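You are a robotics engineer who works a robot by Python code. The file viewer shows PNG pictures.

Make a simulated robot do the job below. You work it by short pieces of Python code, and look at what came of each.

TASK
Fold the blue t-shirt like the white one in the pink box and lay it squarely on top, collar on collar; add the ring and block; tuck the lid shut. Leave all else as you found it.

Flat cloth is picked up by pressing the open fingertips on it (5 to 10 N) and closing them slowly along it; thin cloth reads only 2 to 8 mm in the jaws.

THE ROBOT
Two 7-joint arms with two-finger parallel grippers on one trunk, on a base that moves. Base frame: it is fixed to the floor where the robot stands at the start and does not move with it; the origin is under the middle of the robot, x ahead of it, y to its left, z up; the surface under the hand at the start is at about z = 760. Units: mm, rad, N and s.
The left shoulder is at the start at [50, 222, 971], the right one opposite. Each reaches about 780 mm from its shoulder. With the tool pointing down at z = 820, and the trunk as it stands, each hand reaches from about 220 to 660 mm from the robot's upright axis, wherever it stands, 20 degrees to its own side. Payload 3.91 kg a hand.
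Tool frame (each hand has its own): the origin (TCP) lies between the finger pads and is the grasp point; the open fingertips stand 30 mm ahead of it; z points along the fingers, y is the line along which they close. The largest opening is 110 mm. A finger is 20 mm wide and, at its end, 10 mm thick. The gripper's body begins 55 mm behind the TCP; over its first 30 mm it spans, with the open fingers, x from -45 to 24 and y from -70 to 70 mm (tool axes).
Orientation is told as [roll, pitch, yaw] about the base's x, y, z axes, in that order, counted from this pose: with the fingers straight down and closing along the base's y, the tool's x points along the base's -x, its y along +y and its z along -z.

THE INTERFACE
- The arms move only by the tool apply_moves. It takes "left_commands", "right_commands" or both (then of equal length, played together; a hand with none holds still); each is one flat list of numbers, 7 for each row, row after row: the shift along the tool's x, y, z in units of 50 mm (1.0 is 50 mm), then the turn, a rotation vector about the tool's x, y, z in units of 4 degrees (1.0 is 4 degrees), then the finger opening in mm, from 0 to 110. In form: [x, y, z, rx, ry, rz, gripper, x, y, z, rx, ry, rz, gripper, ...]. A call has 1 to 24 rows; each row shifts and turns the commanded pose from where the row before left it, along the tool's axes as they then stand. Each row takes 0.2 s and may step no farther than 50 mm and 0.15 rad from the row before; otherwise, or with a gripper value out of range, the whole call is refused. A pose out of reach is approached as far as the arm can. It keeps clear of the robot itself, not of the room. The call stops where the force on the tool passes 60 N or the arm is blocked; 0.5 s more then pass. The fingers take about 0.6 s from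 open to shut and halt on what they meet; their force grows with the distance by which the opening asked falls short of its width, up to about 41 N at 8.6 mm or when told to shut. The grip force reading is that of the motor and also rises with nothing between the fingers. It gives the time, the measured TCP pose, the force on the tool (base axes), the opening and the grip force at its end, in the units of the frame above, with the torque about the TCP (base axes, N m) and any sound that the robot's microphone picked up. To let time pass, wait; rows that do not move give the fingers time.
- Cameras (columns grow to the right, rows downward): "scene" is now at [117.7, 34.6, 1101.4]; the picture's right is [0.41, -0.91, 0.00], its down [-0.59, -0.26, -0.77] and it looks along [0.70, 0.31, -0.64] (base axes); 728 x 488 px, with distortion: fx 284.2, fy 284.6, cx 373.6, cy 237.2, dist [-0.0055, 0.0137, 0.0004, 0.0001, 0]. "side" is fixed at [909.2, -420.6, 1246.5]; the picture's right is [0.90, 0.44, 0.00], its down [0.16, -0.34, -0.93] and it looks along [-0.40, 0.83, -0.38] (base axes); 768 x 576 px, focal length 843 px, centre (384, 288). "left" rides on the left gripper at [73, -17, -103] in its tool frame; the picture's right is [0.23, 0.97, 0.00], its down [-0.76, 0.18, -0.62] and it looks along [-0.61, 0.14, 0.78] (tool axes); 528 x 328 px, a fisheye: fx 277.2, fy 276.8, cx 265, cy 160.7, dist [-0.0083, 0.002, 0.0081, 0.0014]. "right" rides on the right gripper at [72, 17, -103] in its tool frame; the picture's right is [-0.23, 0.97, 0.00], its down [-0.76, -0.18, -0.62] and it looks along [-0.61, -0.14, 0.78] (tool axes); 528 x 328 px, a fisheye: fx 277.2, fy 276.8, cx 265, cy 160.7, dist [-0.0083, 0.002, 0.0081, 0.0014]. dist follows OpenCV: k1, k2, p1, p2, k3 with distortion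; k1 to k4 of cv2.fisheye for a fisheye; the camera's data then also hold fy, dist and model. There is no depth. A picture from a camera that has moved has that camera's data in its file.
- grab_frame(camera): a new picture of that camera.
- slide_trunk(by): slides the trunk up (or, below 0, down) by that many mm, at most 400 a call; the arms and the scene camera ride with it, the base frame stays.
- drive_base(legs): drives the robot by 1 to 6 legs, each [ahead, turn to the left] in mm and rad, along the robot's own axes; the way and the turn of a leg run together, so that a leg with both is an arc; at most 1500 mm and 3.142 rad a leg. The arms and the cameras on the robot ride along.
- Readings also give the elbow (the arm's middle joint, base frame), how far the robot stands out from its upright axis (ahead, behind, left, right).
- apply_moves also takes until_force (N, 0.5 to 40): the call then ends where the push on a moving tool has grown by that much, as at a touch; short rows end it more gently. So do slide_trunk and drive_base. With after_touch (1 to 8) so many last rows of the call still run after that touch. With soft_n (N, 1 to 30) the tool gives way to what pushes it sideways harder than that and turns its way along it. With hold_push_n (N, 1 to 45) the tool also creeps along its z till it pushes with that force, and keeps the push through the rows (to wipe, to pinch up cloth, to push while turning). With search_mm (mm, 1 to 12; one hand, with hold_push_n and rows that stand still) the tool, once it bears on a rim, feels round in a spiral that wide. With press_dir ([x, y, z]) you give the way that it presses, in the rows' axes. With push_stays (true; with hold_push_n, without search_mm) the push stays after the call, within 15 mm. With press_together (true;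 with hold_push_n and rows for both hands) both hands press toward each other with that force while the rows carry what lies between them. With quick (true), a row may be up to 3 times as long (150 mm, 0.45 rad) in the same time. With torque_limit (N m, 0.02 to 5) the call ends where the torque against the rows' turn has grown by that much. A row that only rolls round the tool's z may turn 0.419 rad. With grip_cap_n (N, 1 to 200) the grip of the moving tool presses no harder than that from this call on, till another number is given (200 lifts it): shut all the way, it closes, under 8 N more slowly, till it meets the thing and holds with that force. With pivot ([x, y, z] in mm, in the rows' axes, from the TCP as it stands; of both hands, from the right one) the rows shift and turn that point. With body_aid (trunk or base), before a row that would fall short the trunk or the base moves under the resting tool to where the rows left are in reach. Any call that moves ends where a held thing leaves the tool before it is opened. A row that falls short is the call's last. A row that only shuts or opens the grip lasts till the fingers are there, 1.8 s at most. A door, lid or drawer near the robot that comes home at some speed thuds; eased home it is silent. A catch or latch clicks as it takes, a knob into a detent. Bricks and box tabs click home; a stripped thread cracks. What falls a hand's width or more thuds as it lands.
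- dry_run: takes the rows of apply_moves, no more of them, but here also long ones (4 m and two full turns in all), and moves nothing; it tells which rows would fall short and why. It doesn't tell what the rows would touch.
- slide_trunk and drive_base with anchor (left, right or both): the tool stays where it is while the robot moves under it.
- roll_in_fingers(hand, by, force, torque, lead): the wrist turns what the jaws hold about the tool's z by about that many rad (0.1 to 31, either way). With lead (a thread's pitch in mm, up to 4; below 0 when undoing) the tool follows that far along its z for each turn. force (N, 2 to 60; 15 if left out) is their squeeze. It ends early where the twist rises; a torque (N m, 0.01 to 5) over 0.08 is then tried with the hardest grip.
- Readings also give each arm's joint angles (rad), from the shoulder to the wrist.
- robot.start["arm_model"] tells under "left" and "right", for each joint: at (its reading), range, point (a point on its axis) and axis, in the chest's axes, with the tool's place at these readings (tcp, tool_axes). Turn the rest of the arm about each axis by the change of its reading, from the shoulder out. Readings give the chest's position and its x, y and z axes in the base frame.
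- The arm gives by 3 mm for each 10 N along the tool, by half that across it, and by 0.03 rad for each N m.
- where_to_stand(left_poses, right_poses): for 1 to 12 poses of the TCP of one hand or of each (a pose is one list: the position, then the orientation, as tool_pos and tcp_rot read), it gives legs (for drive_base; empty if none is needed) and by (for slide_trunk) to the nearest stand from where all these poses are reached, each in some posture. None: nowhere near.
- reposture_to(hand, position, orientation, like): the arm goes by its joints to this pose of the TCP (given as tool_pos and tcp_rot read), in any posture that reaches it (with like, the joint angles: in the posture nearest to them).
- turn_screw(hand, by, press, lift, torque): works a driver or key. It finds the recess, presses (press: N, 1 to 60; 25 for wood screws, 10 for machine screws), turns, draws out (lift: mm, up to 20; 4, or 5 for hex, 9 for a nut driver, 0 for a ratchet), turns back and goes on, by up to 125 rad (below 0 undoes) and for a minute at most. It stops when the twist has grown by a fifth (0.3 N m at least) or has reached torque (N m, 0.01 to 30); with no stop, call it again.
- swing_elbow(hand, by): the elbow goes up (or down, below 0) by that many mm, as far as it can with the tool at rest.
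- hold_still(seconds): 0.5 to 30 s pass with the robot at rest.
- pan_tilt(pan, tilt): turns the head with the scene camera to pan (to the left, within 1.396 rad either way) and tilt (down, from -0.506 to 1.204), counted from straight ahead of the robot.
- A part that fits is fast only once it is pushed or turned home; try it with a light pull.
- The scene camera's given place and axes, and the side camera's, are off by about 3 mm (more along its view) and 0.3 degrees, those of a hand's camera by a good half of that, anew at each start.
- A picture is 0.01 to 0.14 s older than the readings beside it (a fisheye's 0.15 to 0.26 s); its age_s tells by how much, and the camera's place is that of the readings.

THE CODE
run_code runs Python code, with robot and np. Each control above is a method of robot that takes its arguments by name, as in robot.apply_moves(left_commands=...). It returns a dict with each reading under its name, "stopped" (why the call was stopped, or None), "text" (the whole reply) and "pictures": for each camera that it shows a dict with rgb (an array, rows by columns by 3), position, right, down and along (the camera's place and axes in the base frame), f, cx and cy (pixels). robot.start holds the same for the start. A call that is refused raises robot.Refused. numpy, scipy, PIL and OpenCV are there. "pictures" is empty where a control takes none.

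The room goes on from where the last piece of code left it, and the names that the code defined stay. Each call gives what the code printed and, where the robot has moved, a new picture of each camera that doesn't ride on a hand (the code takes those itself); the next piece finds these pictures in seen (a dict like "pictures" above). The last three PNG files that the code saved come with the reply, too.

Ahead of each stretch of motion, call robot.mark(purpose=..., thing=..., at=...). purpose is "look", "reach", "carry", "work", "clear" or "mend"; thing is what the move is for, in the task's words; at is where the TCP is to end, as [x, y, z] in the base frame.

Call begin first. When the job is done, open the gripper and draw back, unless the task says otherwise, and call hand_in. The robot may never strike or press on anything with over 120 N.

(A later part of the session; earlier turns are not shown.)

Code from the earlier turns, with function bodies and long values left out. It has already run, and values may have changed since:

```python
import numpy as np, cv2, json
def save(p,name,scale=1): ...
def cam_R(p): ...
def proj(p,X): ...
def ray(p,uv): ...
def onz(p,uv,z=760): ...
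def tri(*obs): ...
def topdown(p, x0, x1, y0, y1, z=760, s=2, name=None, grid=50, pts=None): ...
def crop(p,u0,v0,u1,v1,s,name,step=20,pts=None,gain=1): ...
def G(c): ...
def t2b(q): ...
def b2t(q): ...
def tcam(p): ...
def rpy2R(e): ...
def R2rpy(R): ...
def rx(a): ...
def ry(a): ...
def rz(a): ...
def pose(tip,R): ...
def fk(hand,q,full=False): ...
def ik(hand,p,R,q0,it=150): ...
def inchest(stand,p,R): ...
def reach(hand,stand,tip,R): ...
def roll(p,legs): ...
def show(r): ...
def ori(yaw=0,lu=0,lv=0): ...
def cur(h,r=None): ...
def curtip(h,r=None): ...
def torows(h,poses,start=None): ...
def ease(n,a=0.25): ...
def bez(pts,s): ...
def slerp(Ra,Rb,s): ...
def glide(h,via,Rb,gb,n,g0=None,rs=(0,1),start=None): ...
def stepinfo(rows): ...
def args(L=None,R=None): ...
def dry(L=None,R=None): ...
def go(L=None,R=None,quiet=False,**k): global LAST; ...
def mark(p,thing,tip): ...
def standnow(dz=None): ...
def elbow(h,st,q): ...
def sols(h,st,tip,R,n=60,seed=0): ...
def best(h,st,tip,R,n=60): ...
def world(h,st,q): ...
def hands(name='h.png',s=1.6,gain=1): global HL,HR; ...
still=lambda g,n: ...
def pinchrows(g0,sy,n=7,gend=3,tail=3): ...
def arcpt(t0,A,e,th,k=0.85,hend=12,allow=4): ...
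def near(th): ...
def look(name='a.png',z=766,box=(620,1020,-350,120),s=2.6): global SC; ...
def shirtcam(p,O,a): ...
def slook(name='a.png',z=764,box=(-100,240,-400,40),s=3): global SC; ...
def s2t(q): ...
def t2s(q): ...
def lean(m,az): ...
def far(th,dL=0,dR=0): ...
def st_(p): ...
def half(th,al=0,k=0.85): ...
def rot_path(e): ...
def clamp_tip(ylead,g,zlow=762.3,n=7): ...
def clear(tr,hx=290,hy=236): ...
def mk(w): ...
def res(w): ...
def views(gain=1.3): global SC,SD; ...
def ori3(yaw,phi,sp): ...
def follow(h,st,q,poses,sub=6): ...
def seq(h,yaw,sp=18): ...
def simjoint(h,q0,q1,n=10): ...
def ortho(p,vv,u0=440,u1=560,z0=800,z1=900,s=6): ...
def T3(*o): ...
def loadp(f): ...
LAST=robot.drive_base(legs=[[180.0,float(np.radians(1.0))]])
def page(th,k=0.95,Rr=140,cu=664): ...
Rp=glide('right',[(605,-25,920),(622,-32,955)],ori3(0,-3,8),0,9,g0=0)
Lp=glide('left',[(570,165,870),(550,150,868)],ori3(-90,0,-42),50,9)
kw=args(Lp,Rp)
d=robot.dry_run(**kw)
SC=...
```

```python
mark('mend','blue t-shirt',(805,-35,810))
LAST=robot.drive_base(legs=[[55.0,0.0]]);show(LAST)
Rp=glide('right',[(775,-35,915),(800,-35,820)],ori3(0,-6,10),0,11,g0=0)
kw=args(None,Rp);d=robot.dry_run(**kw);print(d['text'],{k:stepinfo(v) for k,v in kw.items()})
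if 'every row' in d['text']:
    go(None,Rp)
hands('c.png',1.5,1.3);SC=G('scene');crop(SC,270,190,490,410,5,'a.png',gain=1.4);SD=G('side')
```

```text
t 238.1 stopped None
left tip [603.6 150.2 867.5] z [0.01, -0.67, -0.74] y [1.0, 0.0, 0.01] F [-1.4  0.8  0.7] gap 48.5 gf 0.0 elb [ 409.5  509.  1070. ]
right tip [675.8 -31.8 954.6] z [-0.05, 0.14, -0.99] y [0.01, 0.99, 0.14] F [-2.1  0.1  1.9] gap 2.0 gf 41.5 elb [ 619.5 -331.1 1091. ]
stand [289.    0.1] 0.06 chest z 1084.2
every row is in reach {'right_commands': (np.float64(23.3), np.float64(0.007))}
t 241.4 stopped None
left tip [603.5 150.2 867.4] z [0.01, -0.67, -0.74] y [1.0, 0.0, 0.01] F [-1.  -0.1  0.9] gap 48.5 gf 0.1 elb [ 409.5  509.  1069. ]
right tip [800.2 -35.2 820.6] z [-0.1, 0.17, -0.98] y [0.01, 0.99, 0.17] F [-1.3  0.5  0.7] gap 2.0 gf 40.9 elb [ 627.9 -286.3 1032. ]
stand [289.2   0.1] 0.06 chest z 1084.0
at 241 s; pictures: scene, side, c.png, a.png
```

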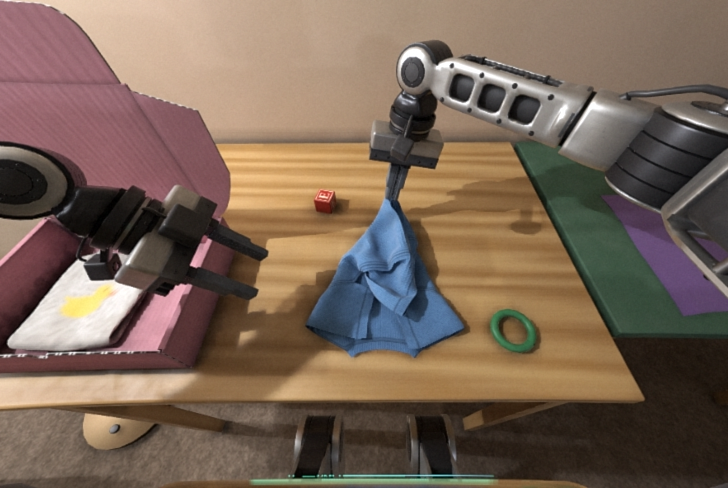

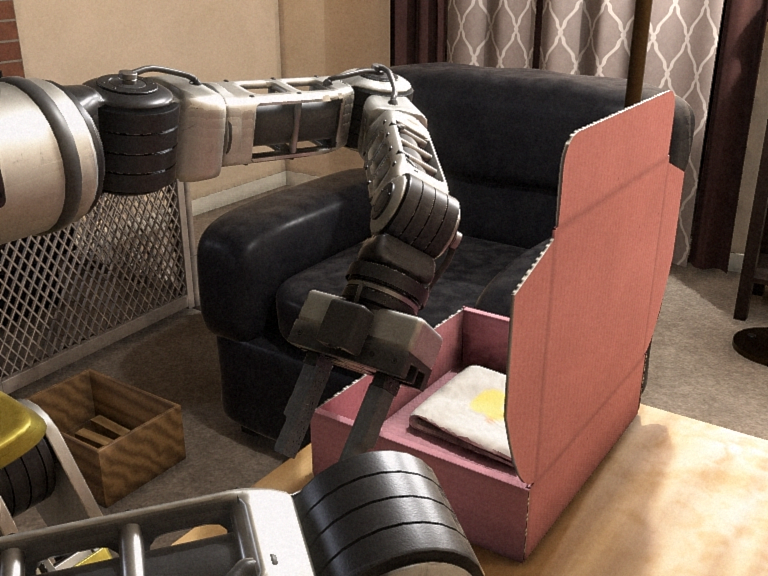

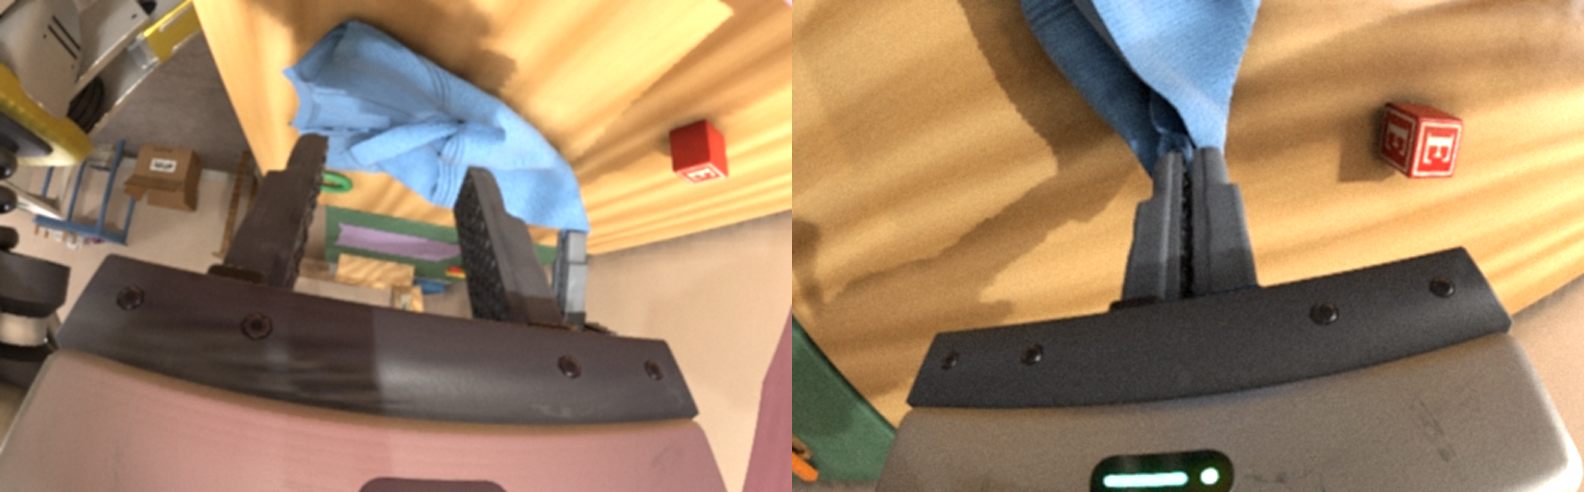

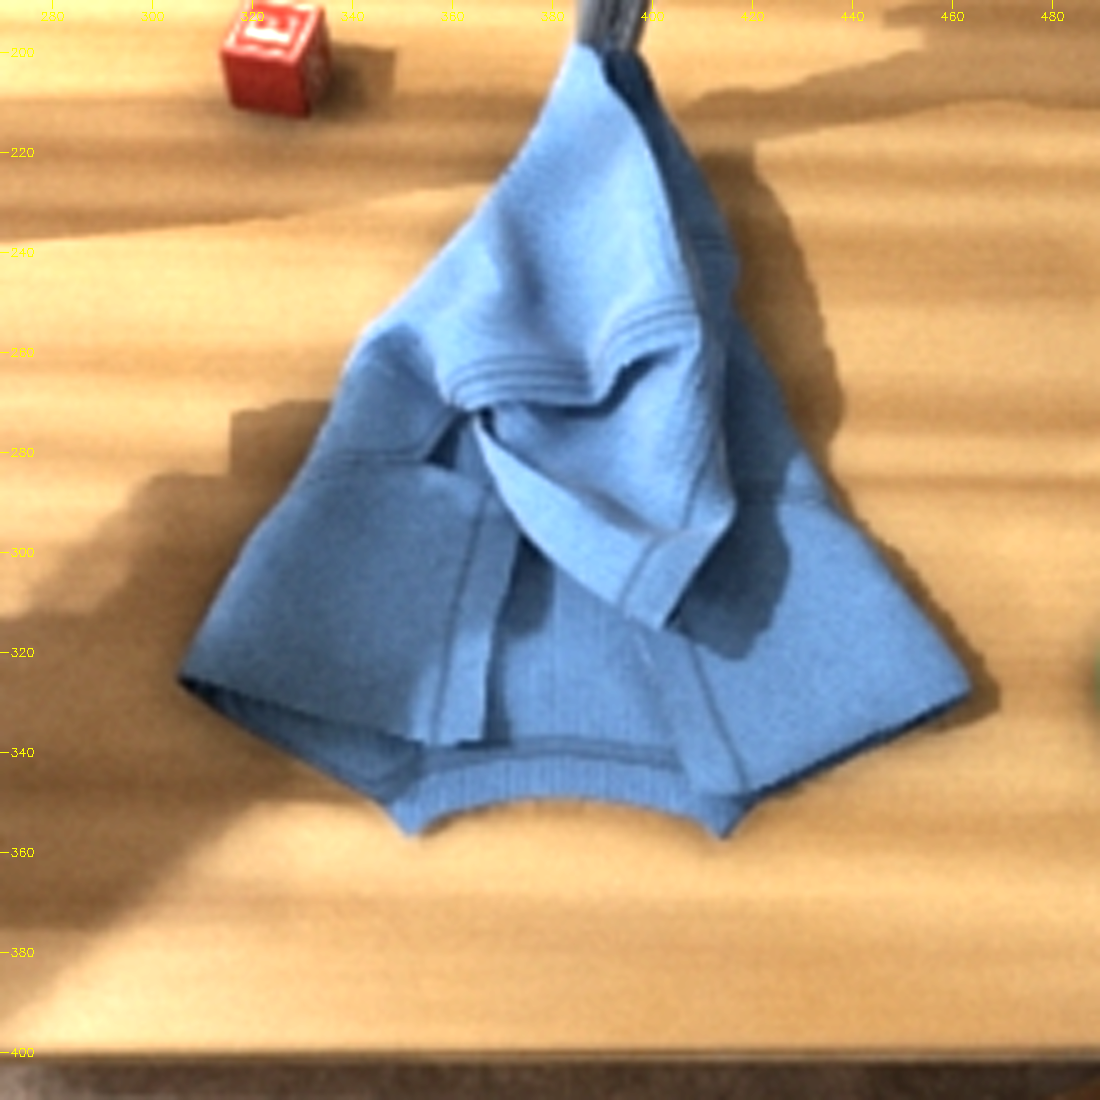

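```python
crop(HL,185,40,400,170,5.5,'b.png',step=10,gain=0.95)
crop(SC,345,200,435,325,8,'a.png',step=10,gain=1.35)
```

```text
at 241 s; pictures: b.png, a.png
```

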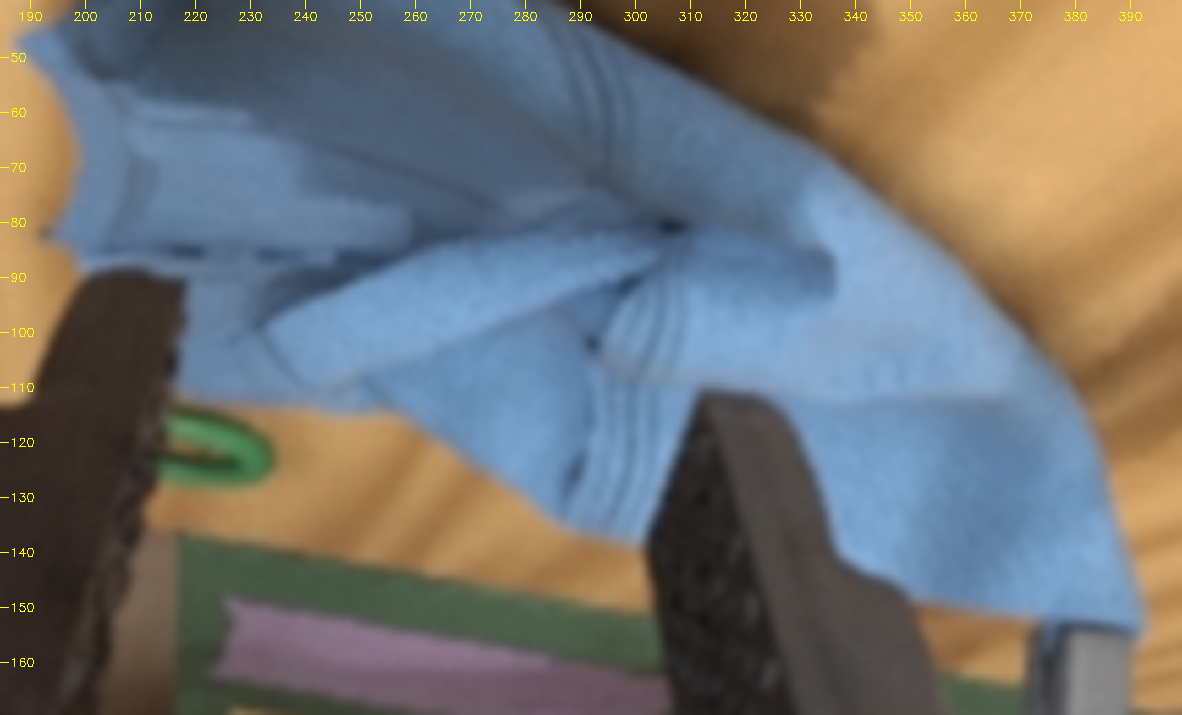

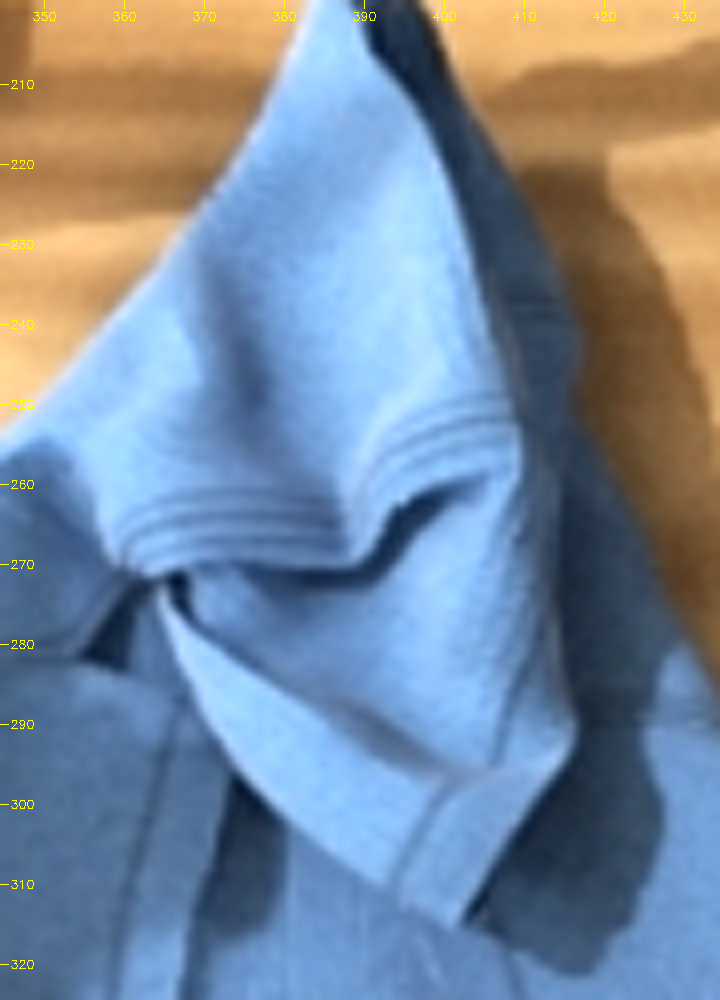

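```python
print('crest top',T3((SC,(407,252)),(HL,(294,137))))
print('step',T3((SC,(388,264)),(HL,(299,108))))
print('seam left',T3((SC,(362,265)),(HL,(305,91))))
print('back stitch corner',T3((SC,(394,310)),(HL,(233,100))))
print('back stitch ridge',T3((SC,(401,297)),(HL,(241,110))))
print('back hem corner',T3((SC,(402,315)),(HL,(226,102))))
print('Rseam',np.round(onz(tcam(SC),[(412,237)],790)),np.round(onz(tcam(SC),[(412,237)],805)))
print('collar',np.round(onz(tcam(SC),[(352,356),(414,357),(305.5,325),(463.5,327)],765)))
print('cuffs',np.round(onz(tcam(SC),[(367,337),(374,289),(406,345),(397,318)],771)))
topdown(tcam(SC),500,860,-170,150,z=770,s=3.4,grid=20,name='b.png');
```

```text
crest top (array([675., -59., 817.]), ([2.3, 2.3],))
step (array([670., -28., 787.]), ([3.2, 3.2],))
seam left (array([666.,  16., 785.]), ([6.2, 6.2],))
back stitch corner (array([585., -34., 791.]), ([2.6, 2.6],))
back stitch ridge (array([600., -45., 800.]), ([4.9, 4.9],))
back hem corner (array([577., -46., 791.]), ([2.9, 2.9],))
Rseam [[730. -74. 790.]] [[718. -72. 805.]]
collar [[ 529.   28.  765.]
 [ 527.  -63.  765.]
 [ 575.  103.  765.]
 [ 572. -144.  765.]]
cuffs [[554.   6. 771.]
 [634.  -5. 771.]
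 [542. -52. 771.]
 [584. -40. 771.]]
at 241 s; pictures: b.png
```

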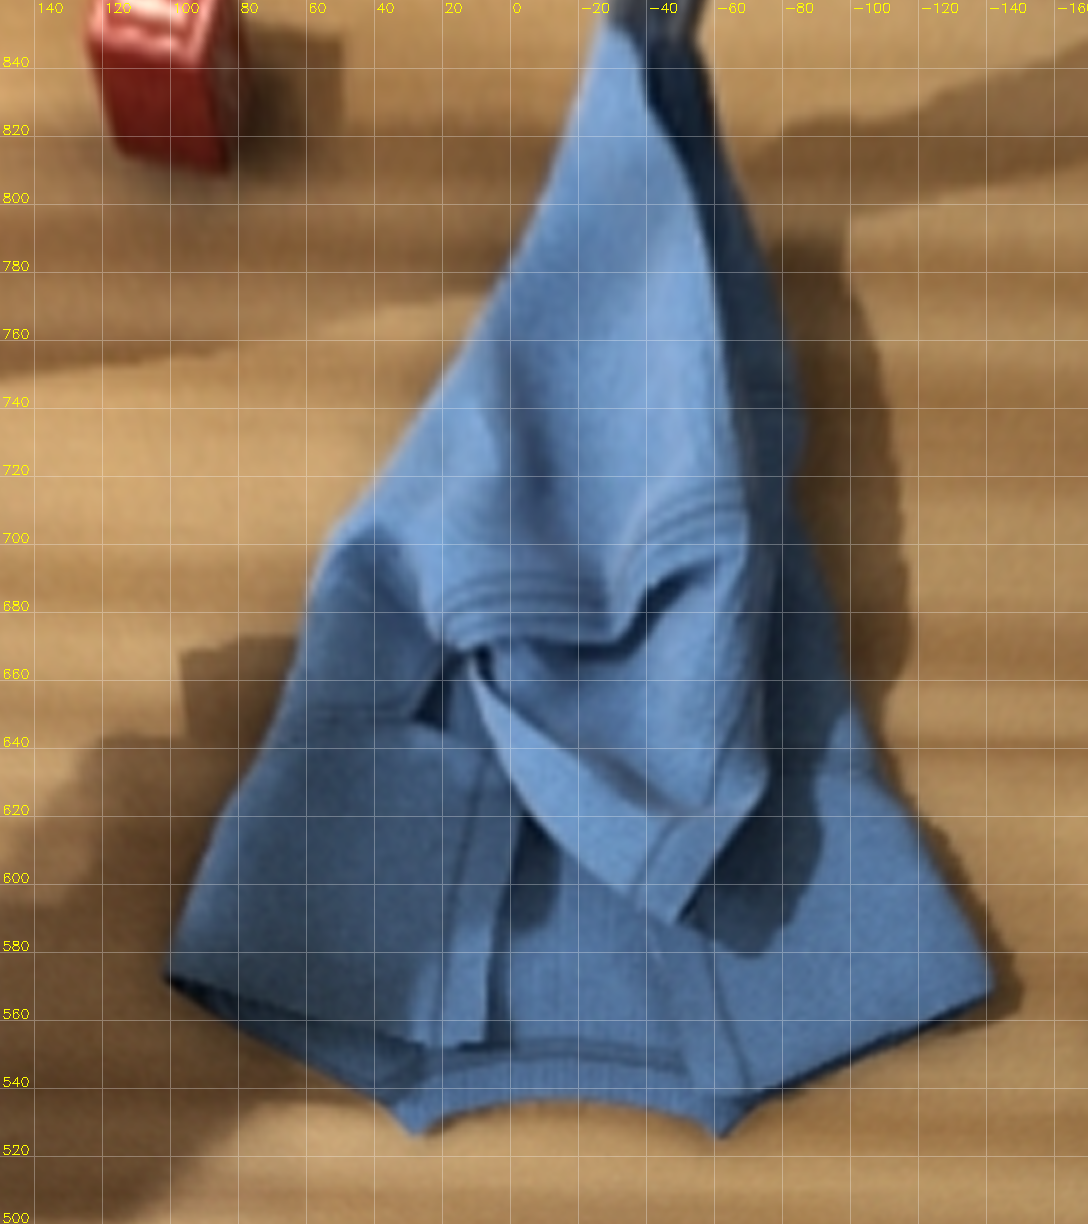

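```python
mark('mend','blue t-shirt',(675,-57,805))
RL=ori3(0,20,-8)
Lp=glide('left',[(630,20,890),(660,-52,875),(668,-54,828)],RL,46,17,rs=(0,0.9))
kw=args(Lp,None);d=robot.dry_run(**kw);print(d['text'],{k:stepinfo(v) for k,v in kw.items()})
st=standnow()
o=follow('left',st,np.array(LAST['left_joint angles']),[(curtip('left'),cur('left')[1])]+[p[:2] for p in Lp[2::4]]+[Lp[-1][:2],((780,30,900),ori3(0,10,-15)),((865,70,830),ori3(0,8,-20)),((865,0,790),ori3(0,12,-35))])
for x in o[-4:]:print(x)
if 'every row' in d['text'] and stepinfo(kw['left_commands'])[1]<0.15:
    go(Lp,None);print(LAST['left_joint angles'])
    hands('c.png',1.5,1.1)
    crop(HL,140,0,400,215,4.2,'a.png',gain=1.1,pts=[t2b([675,-34,805]),t2b([675,-80,805]),t2b([675,-59,817])])
```

```text
every row is in reach {'left_commands': (np.float64(20.1), np.float64(0.134))}
([1.56, 0.2, -1.74, 1.98, 1.12, -1.36, 1.84], np.float64(0.0), np.float64(0.0), [636.0, 258.0, 1079.0])
([1.62, 0.5, -1.56, 1.66, 1.57, -1.3, 1.15], np.float64(0.0), np.float64(0.0), [611.0, 343.0, 1099.0])
([1.42, 0.45, -1.49, 1.22, 1.61, -1.21, 0.71], np.float64(0.0), np.float64(0.0), [615.0, 330.0, 1045.0])
([1.2, 0.38, -1.33, 1.18, 1.58, -0.98, 0.58], np.float64(0.0), np.float64(0.0), [607.0, 311.0, 986.0])
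t 245.1 stopped None
left tip [667.7 -54.  828.5] z [0.34, -0.14, -0.93] y [0.05, 0.99, -0.13] F [-0.5 -0.9  1.6] gap 45.6 gf 0.1 elb [ 631.9  262.4 1037. ]
right tip [800.2 -34.8 820.4] z [-0.1, 0.17, -0.98] y [0.02, 0.99, 0.17] F [-1.4 -0.4  0.5] gap 2.0 gf 40.9 elb [ 627.9 -286.3 1032. ]
stand [289.2   0.1] 0.06 chest z 1083.9
[1.414, 0.213, -1.607, 1.984, 1.031, -1.504, 1.763]
at 245 s; pictures: scene, side, c.png, a.png
```

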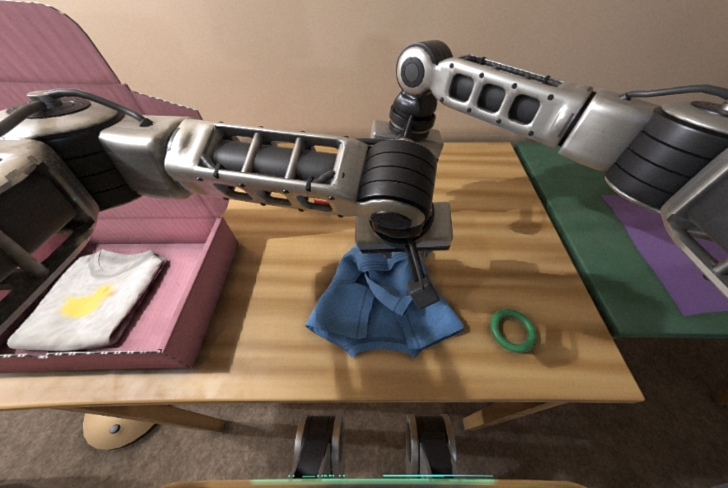

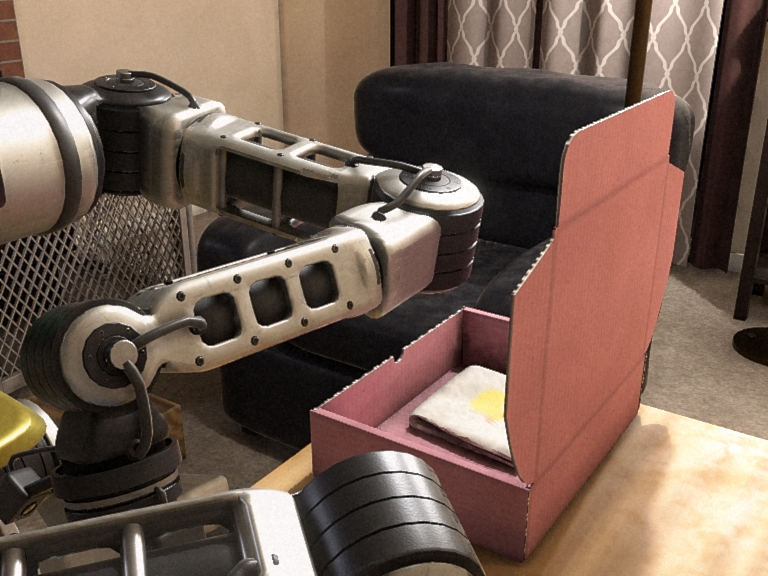

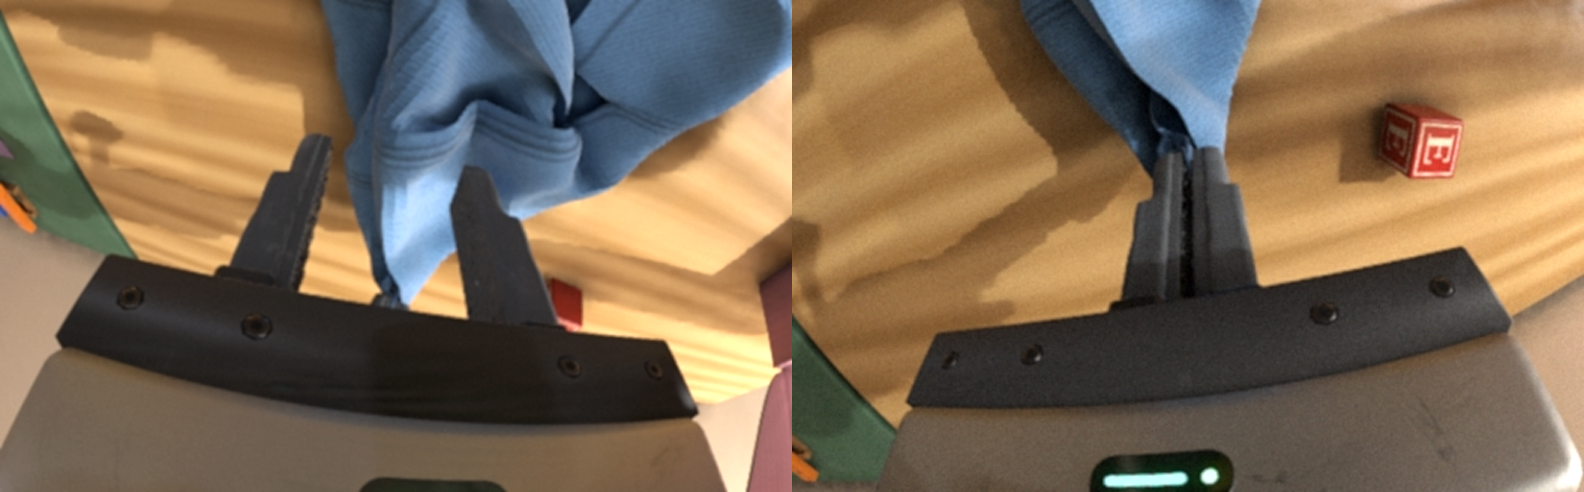

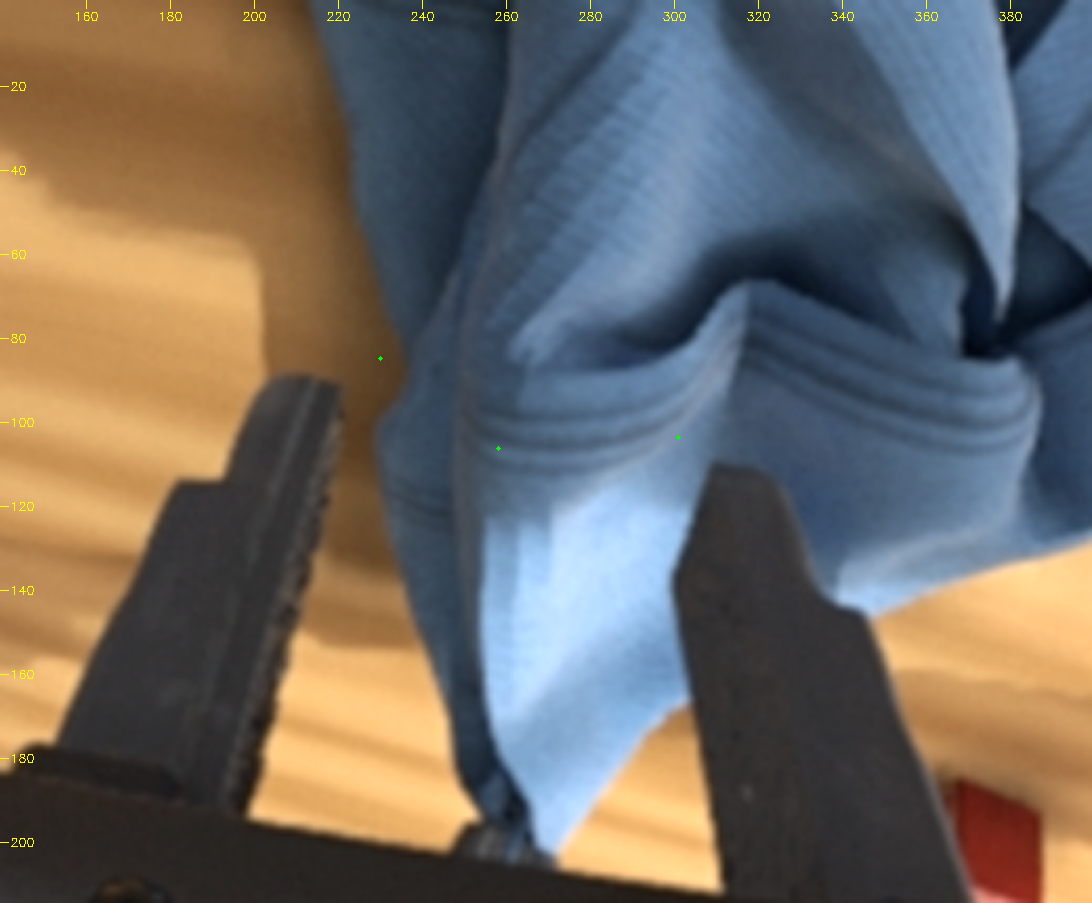

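```python
a=glide('left',[(674,-56,804)],RL,44,3)
b=[((674,-56,804),RL,g) for g in (30,16,5,0,0)]
go(a+b,None,grip_cap_n=200,quiet=True);print(LAST['left_finger_gap'],LAST['left_grasp_force'])
print('R cam',b2t(HR['position']))
hands('c.png',1.5,1.1)
if LAST['left_finger_gap']>0.8:
    Lp=glide('left',[(680,-20,855),(720,60,875),(790,75,850)],ori3(0,8,-20),0,12,g0=0)
    Rp=glide('right',[(815,-42,828)],ori3(0,-3,16),0,12,g0=0)
    d=robot.dry_run(**args(Lp,Rp));print(d['text'])
    if 'every row' in d['text']: go(Lp,Rp)
    hands('b.png',1.5,1.1);SC=G('scene');crop(SC,270,170,490,390,5,'a.png',gain=1.4)
```

```text
2.4 40.8
R cam [741.5 -40.9 962.6]
every row is in reach
t 255.7 stopped None
left tip [790.6  75.2 849.4] z [0.13, -0.35, -0.93] y [0.05, 0.94, -0.34] F [-0.5  1.7  1.2] gap 2.4 gf 41.0 elb [ 586.8  380.  1038. ]
right tip [814.4 -42.1 827.3] z [-0.05, 0.28, -0.96] y [0.02, 0.96, 0.27] F [-2.4 -1.4  0.5] gap 2.0 gf 40.6 elb [ 621.8 -306.5 1026. ]
stand [289.3   0.1] 0.06 chest z 1084.0
at 256 s; pictures: scene, side, c.png, b.png, a.png
```

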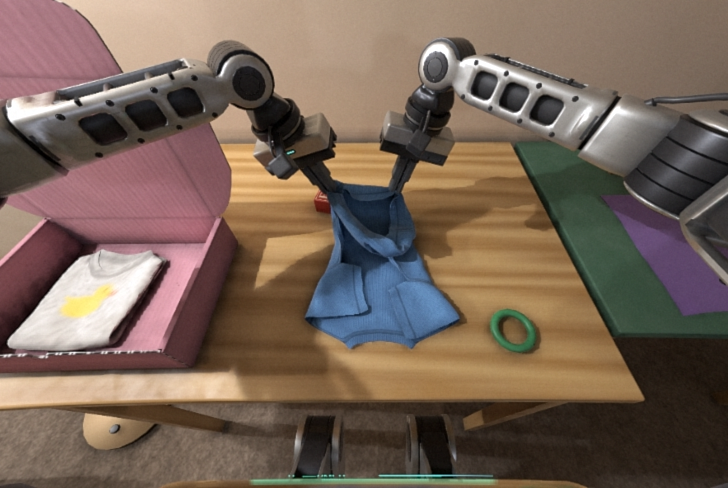

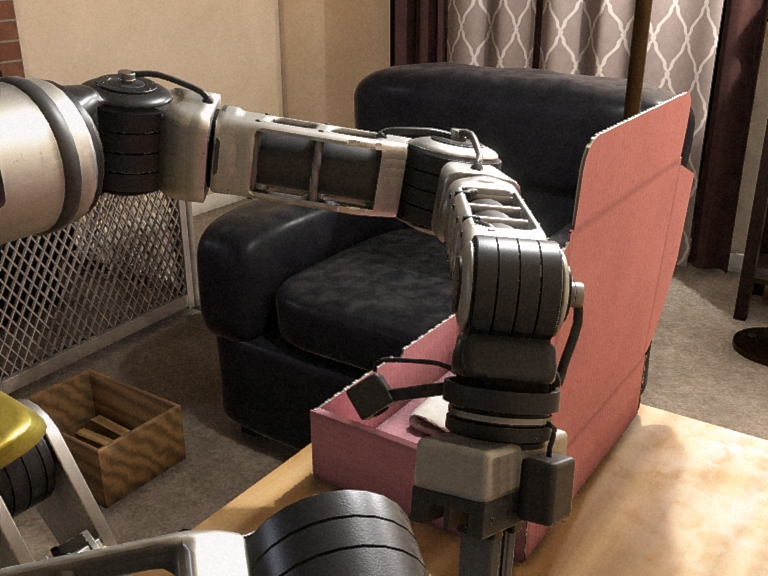

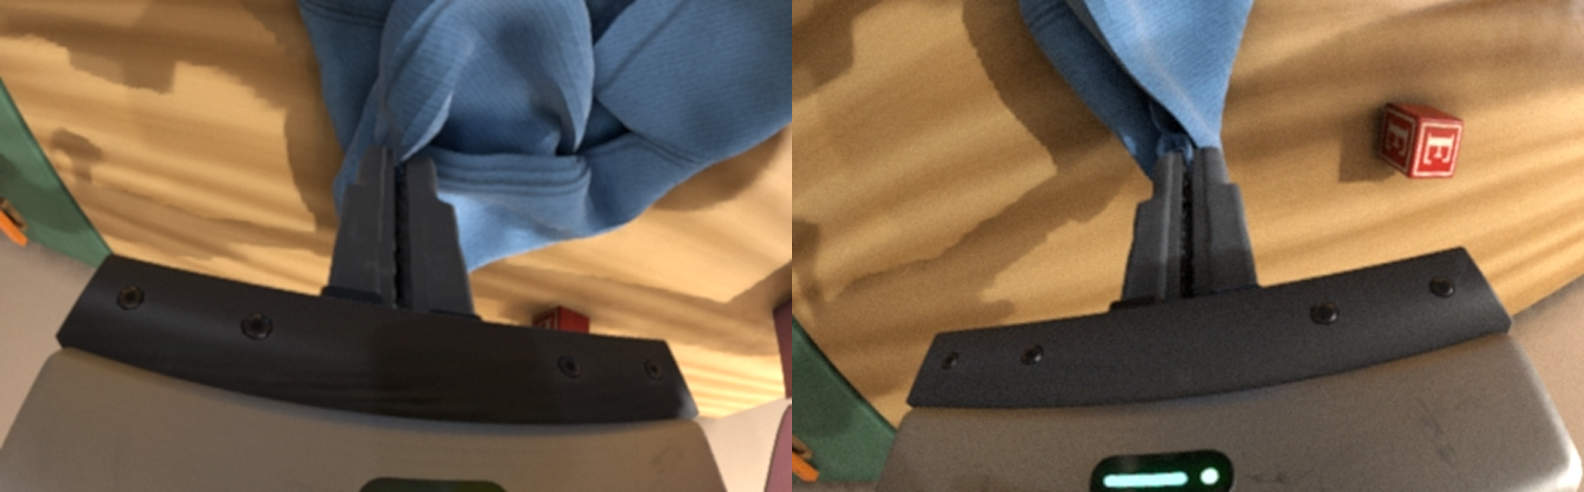

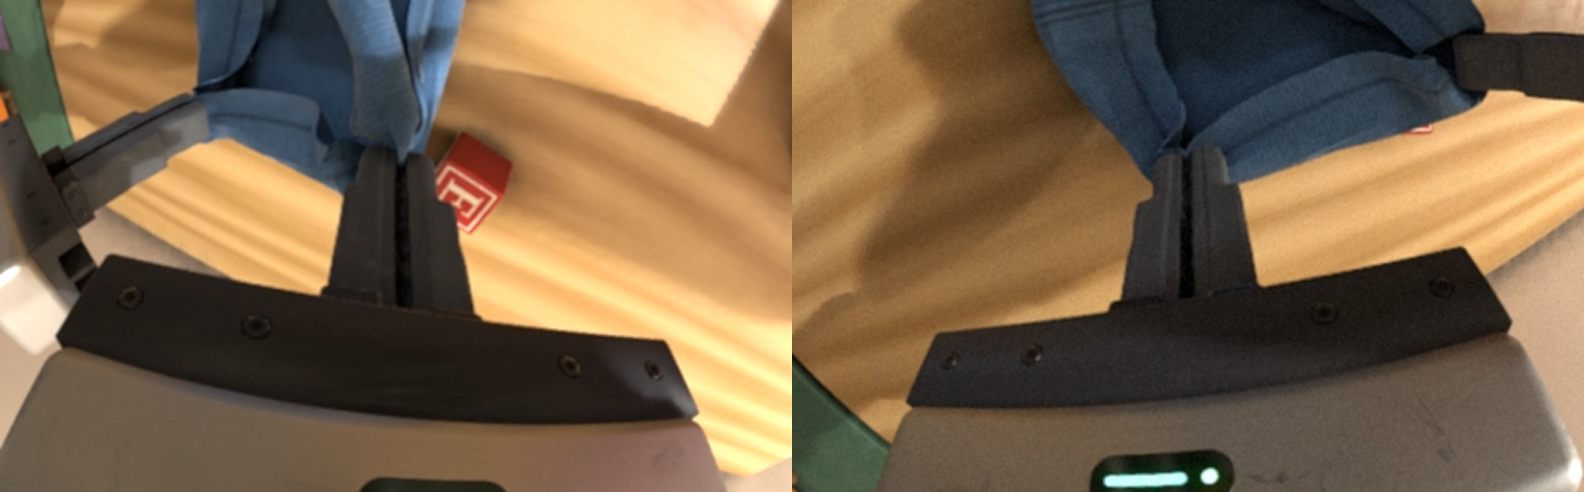

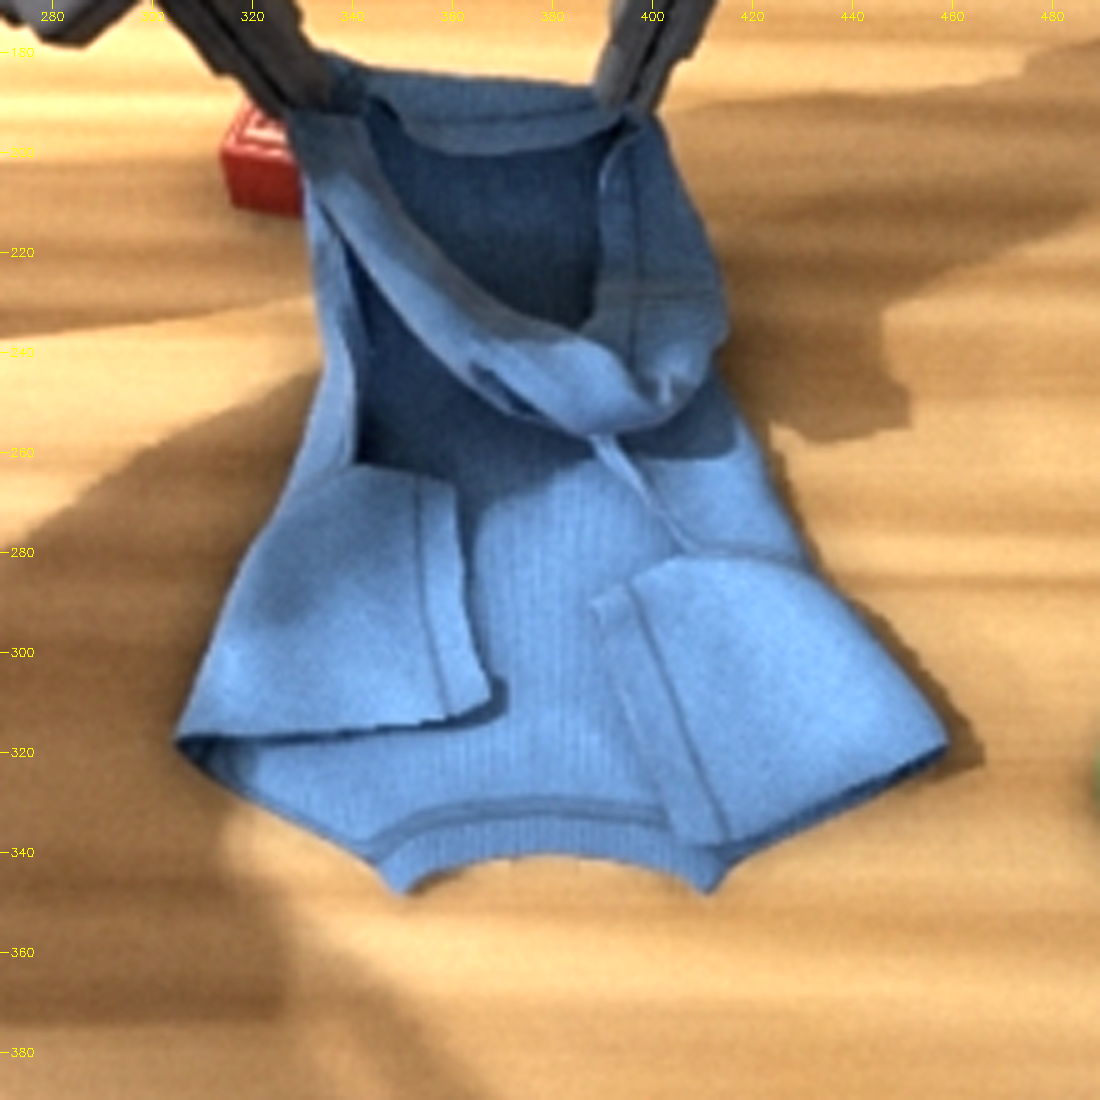

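```python
mark('mend','blue t-shirt',(745,-60,850))
a=glide('right',[(818,-50,800)],ori3(0,0,12),0,4,g0=0)
b=glide('right',[(824,-52,806)],ori3(0,0,12),30,3,g0=5,start=st_(a[-1]))
c=glide('right',[(826,-56,860),(760,-70,862)],ori3(0,15,8),56,8,g0=30,start=st_(b[-1]))
d=robot.dry_run(**args(None,a+b+c));print(d['text'])
if 'every row' in d['text']: go(None,a+b+c)
hands('b.png',1.5,1.2);SC=G('scene');crop(SC,310,170,470,350,6,'a.png',gain=1.4,step=10)
```

```text
every row is in reach
t 259.5 stopped None
left tip [790.7  75.2 848.6] z [0.13, -0.35, -0.93] y [0.05, 0.94, -0.34] F [-1.3  0.8  1.4] gap 2.4 gf 41.0 elb [ 586.8  380.  1037. ]
right tip [760.2 -70.3 862. ] z [0.26, 0.14, -0.96] y [-0.04, 0.99, 0.14] F [-1.4 -0.6 -0.4] gap 56.3 gf 0.1 elb [ 600.  -369.4 1049. ]
stand [289.3   0.1] 0.06 chest z 1083.5
at 259 s; pictures: scene, side, b.png, a.png
```

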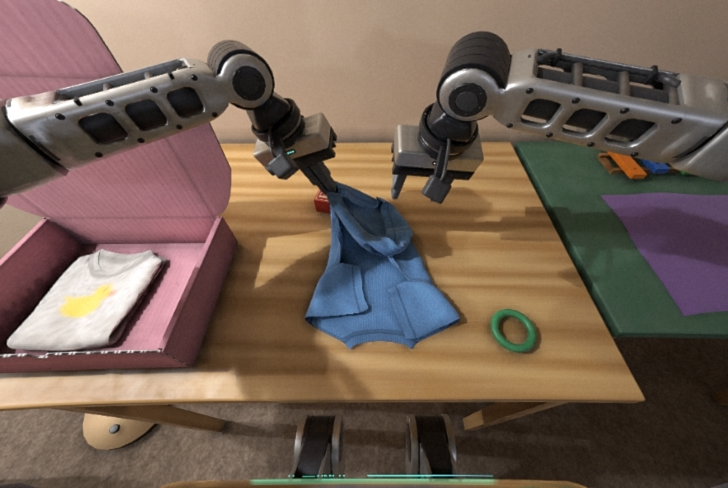

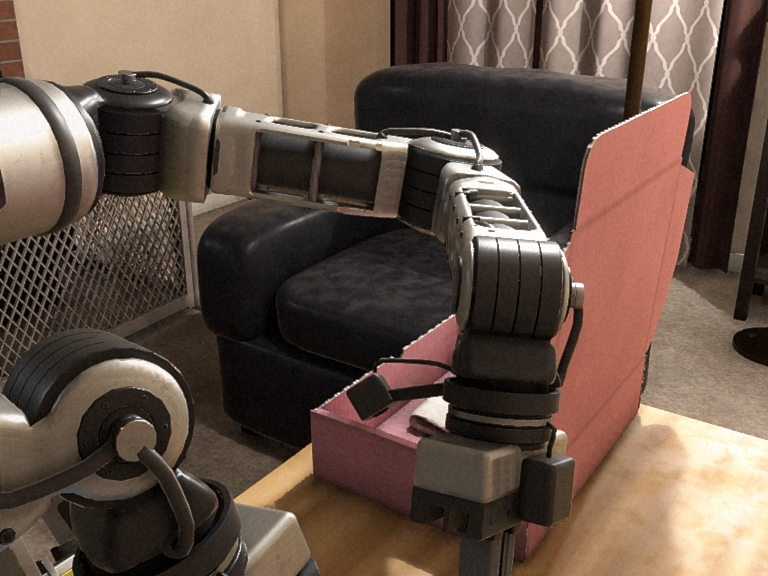

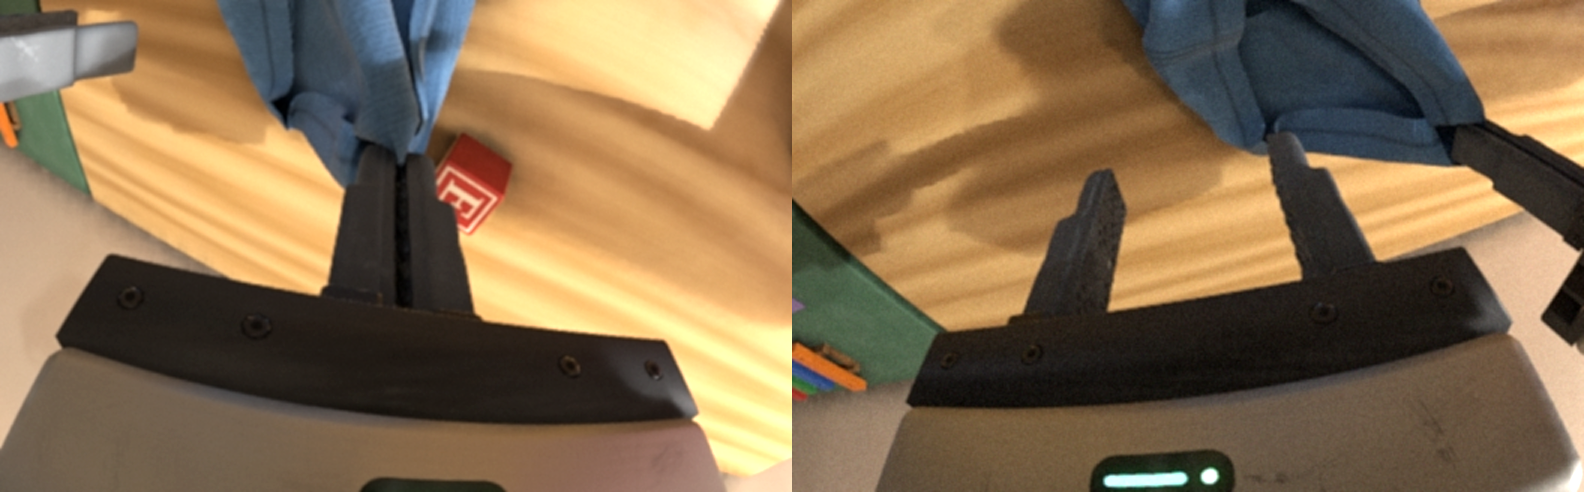

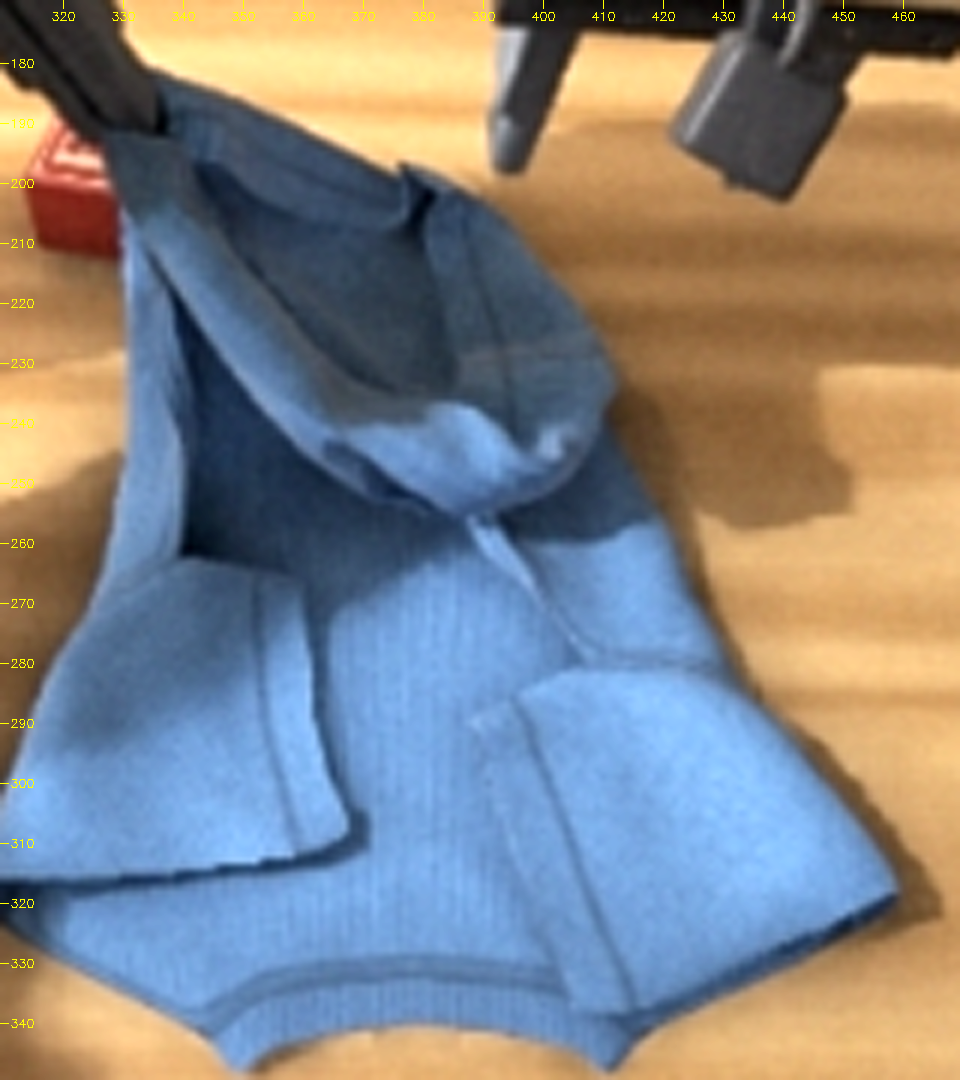

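```python
crop(HR,210,0,360,120,7.5,'b.png',step=10,gain=2.0)
crop(SC,360,190,430,270,12,'a.png',step=10,gain=2.0)
```

```text
at 259 s; pictures: b.png, a.png
```

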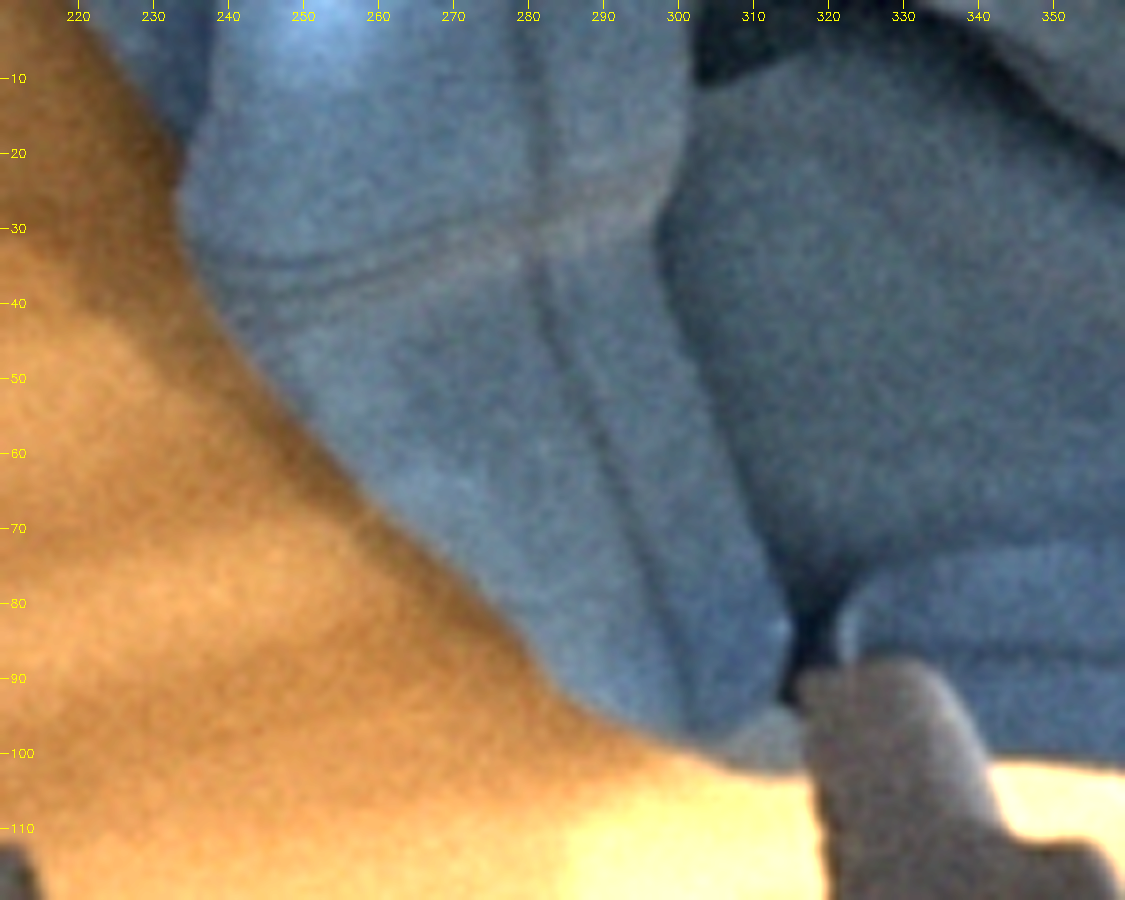

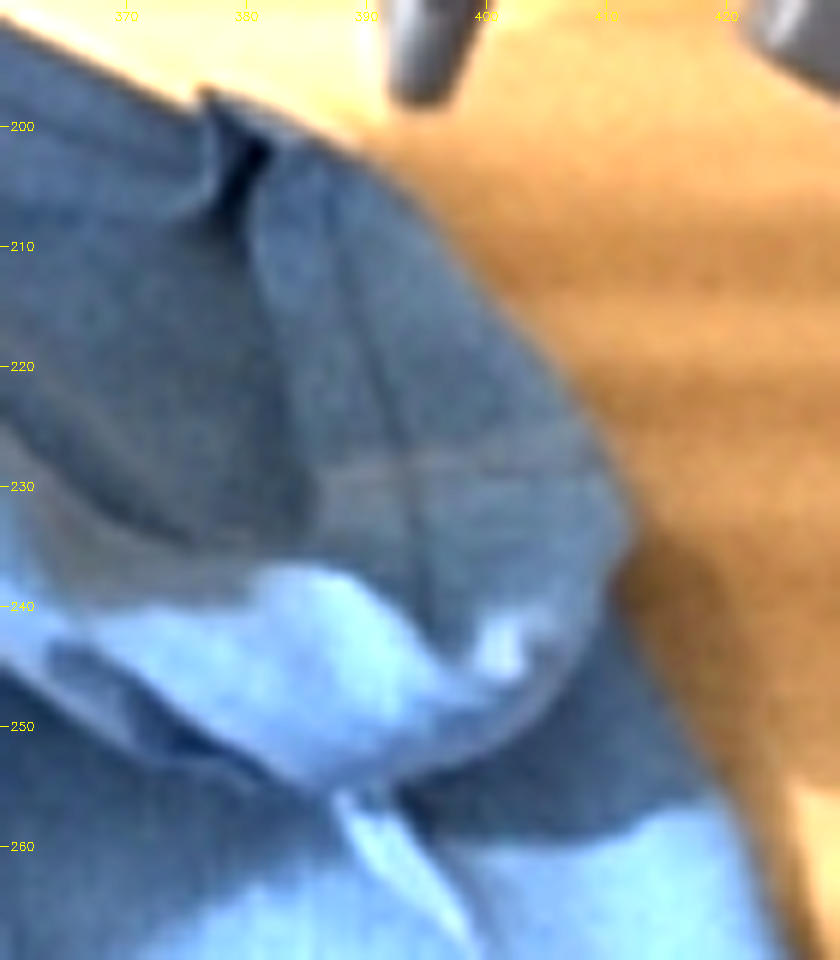

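```python
print('seam edge',T3((SC,(385,229.5)),(HR,(299,25))))
print('seam stitch',T3((SC,(393.5,228)),(HR,(281,29))))
print('seam outer',T3((SC,(409,227)),(HR,(238,37))))
print('roll extreme',T3((SC,(412,233)),(HR,(233,27))))
print('old grip',T3((SC,(382,202)),(HR,(314,93))))
print('R cam',b2t(HR['position']))
```

```text
seam edge (array([751., -26., 785.]), ([0.7, 0.7],))
seam stitch (array([746., -41., 795.]), ([0.9, 0.9],))
seam outer (array([740., -71., 804.]), ([2.7, 2.7],))
roll extreme (array([734., -74., 796.]), ([0.2, 0.2],))
old grip (array([817., -21., 792.]), ([0.9, 0.9],))
R cam [655.1 -72.6 974.4]
at 259 s; pictures: none, as the robot has not moved
```

```python
RR=ori3(-12,8,0);gp=(745,-49,776)
a=glide('right',[(745,-52,835),gp],RR,70,7)
b=[((745,-49-0.3*i,776),RR,g) for i,g in enumerate((56,42,28,15,5,0,0))]
d=robot.dry_run(**args(None,a+b));print(d['text'])
go(None,a+b)
hands('b.png',1.5,1.3)
```

```text
every row is in reach
t 268.3 stopped None
left tip [790.7  75.2 848.6] z [0.13, -0.35, -0.93] y [0.05, 0.94, -0.34] F [-1.5  1.3  1.4] gap 2.4 gf 40.8 elb [ 586.8  380.  1038. ]
right tip [746.  -50.1 776.2] z [0.14, 0.01, -0.99] y [0.21, 0.98, 0.04] F [-0.6 -1.9  0.9] gap 4.1 gf 40.7 elb [ 613.9 -320.8 1013. ]
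stand [289.2   0.1] 0.06 chest z 1084.6
at 268 s; pictures: scene, side, b.png
```

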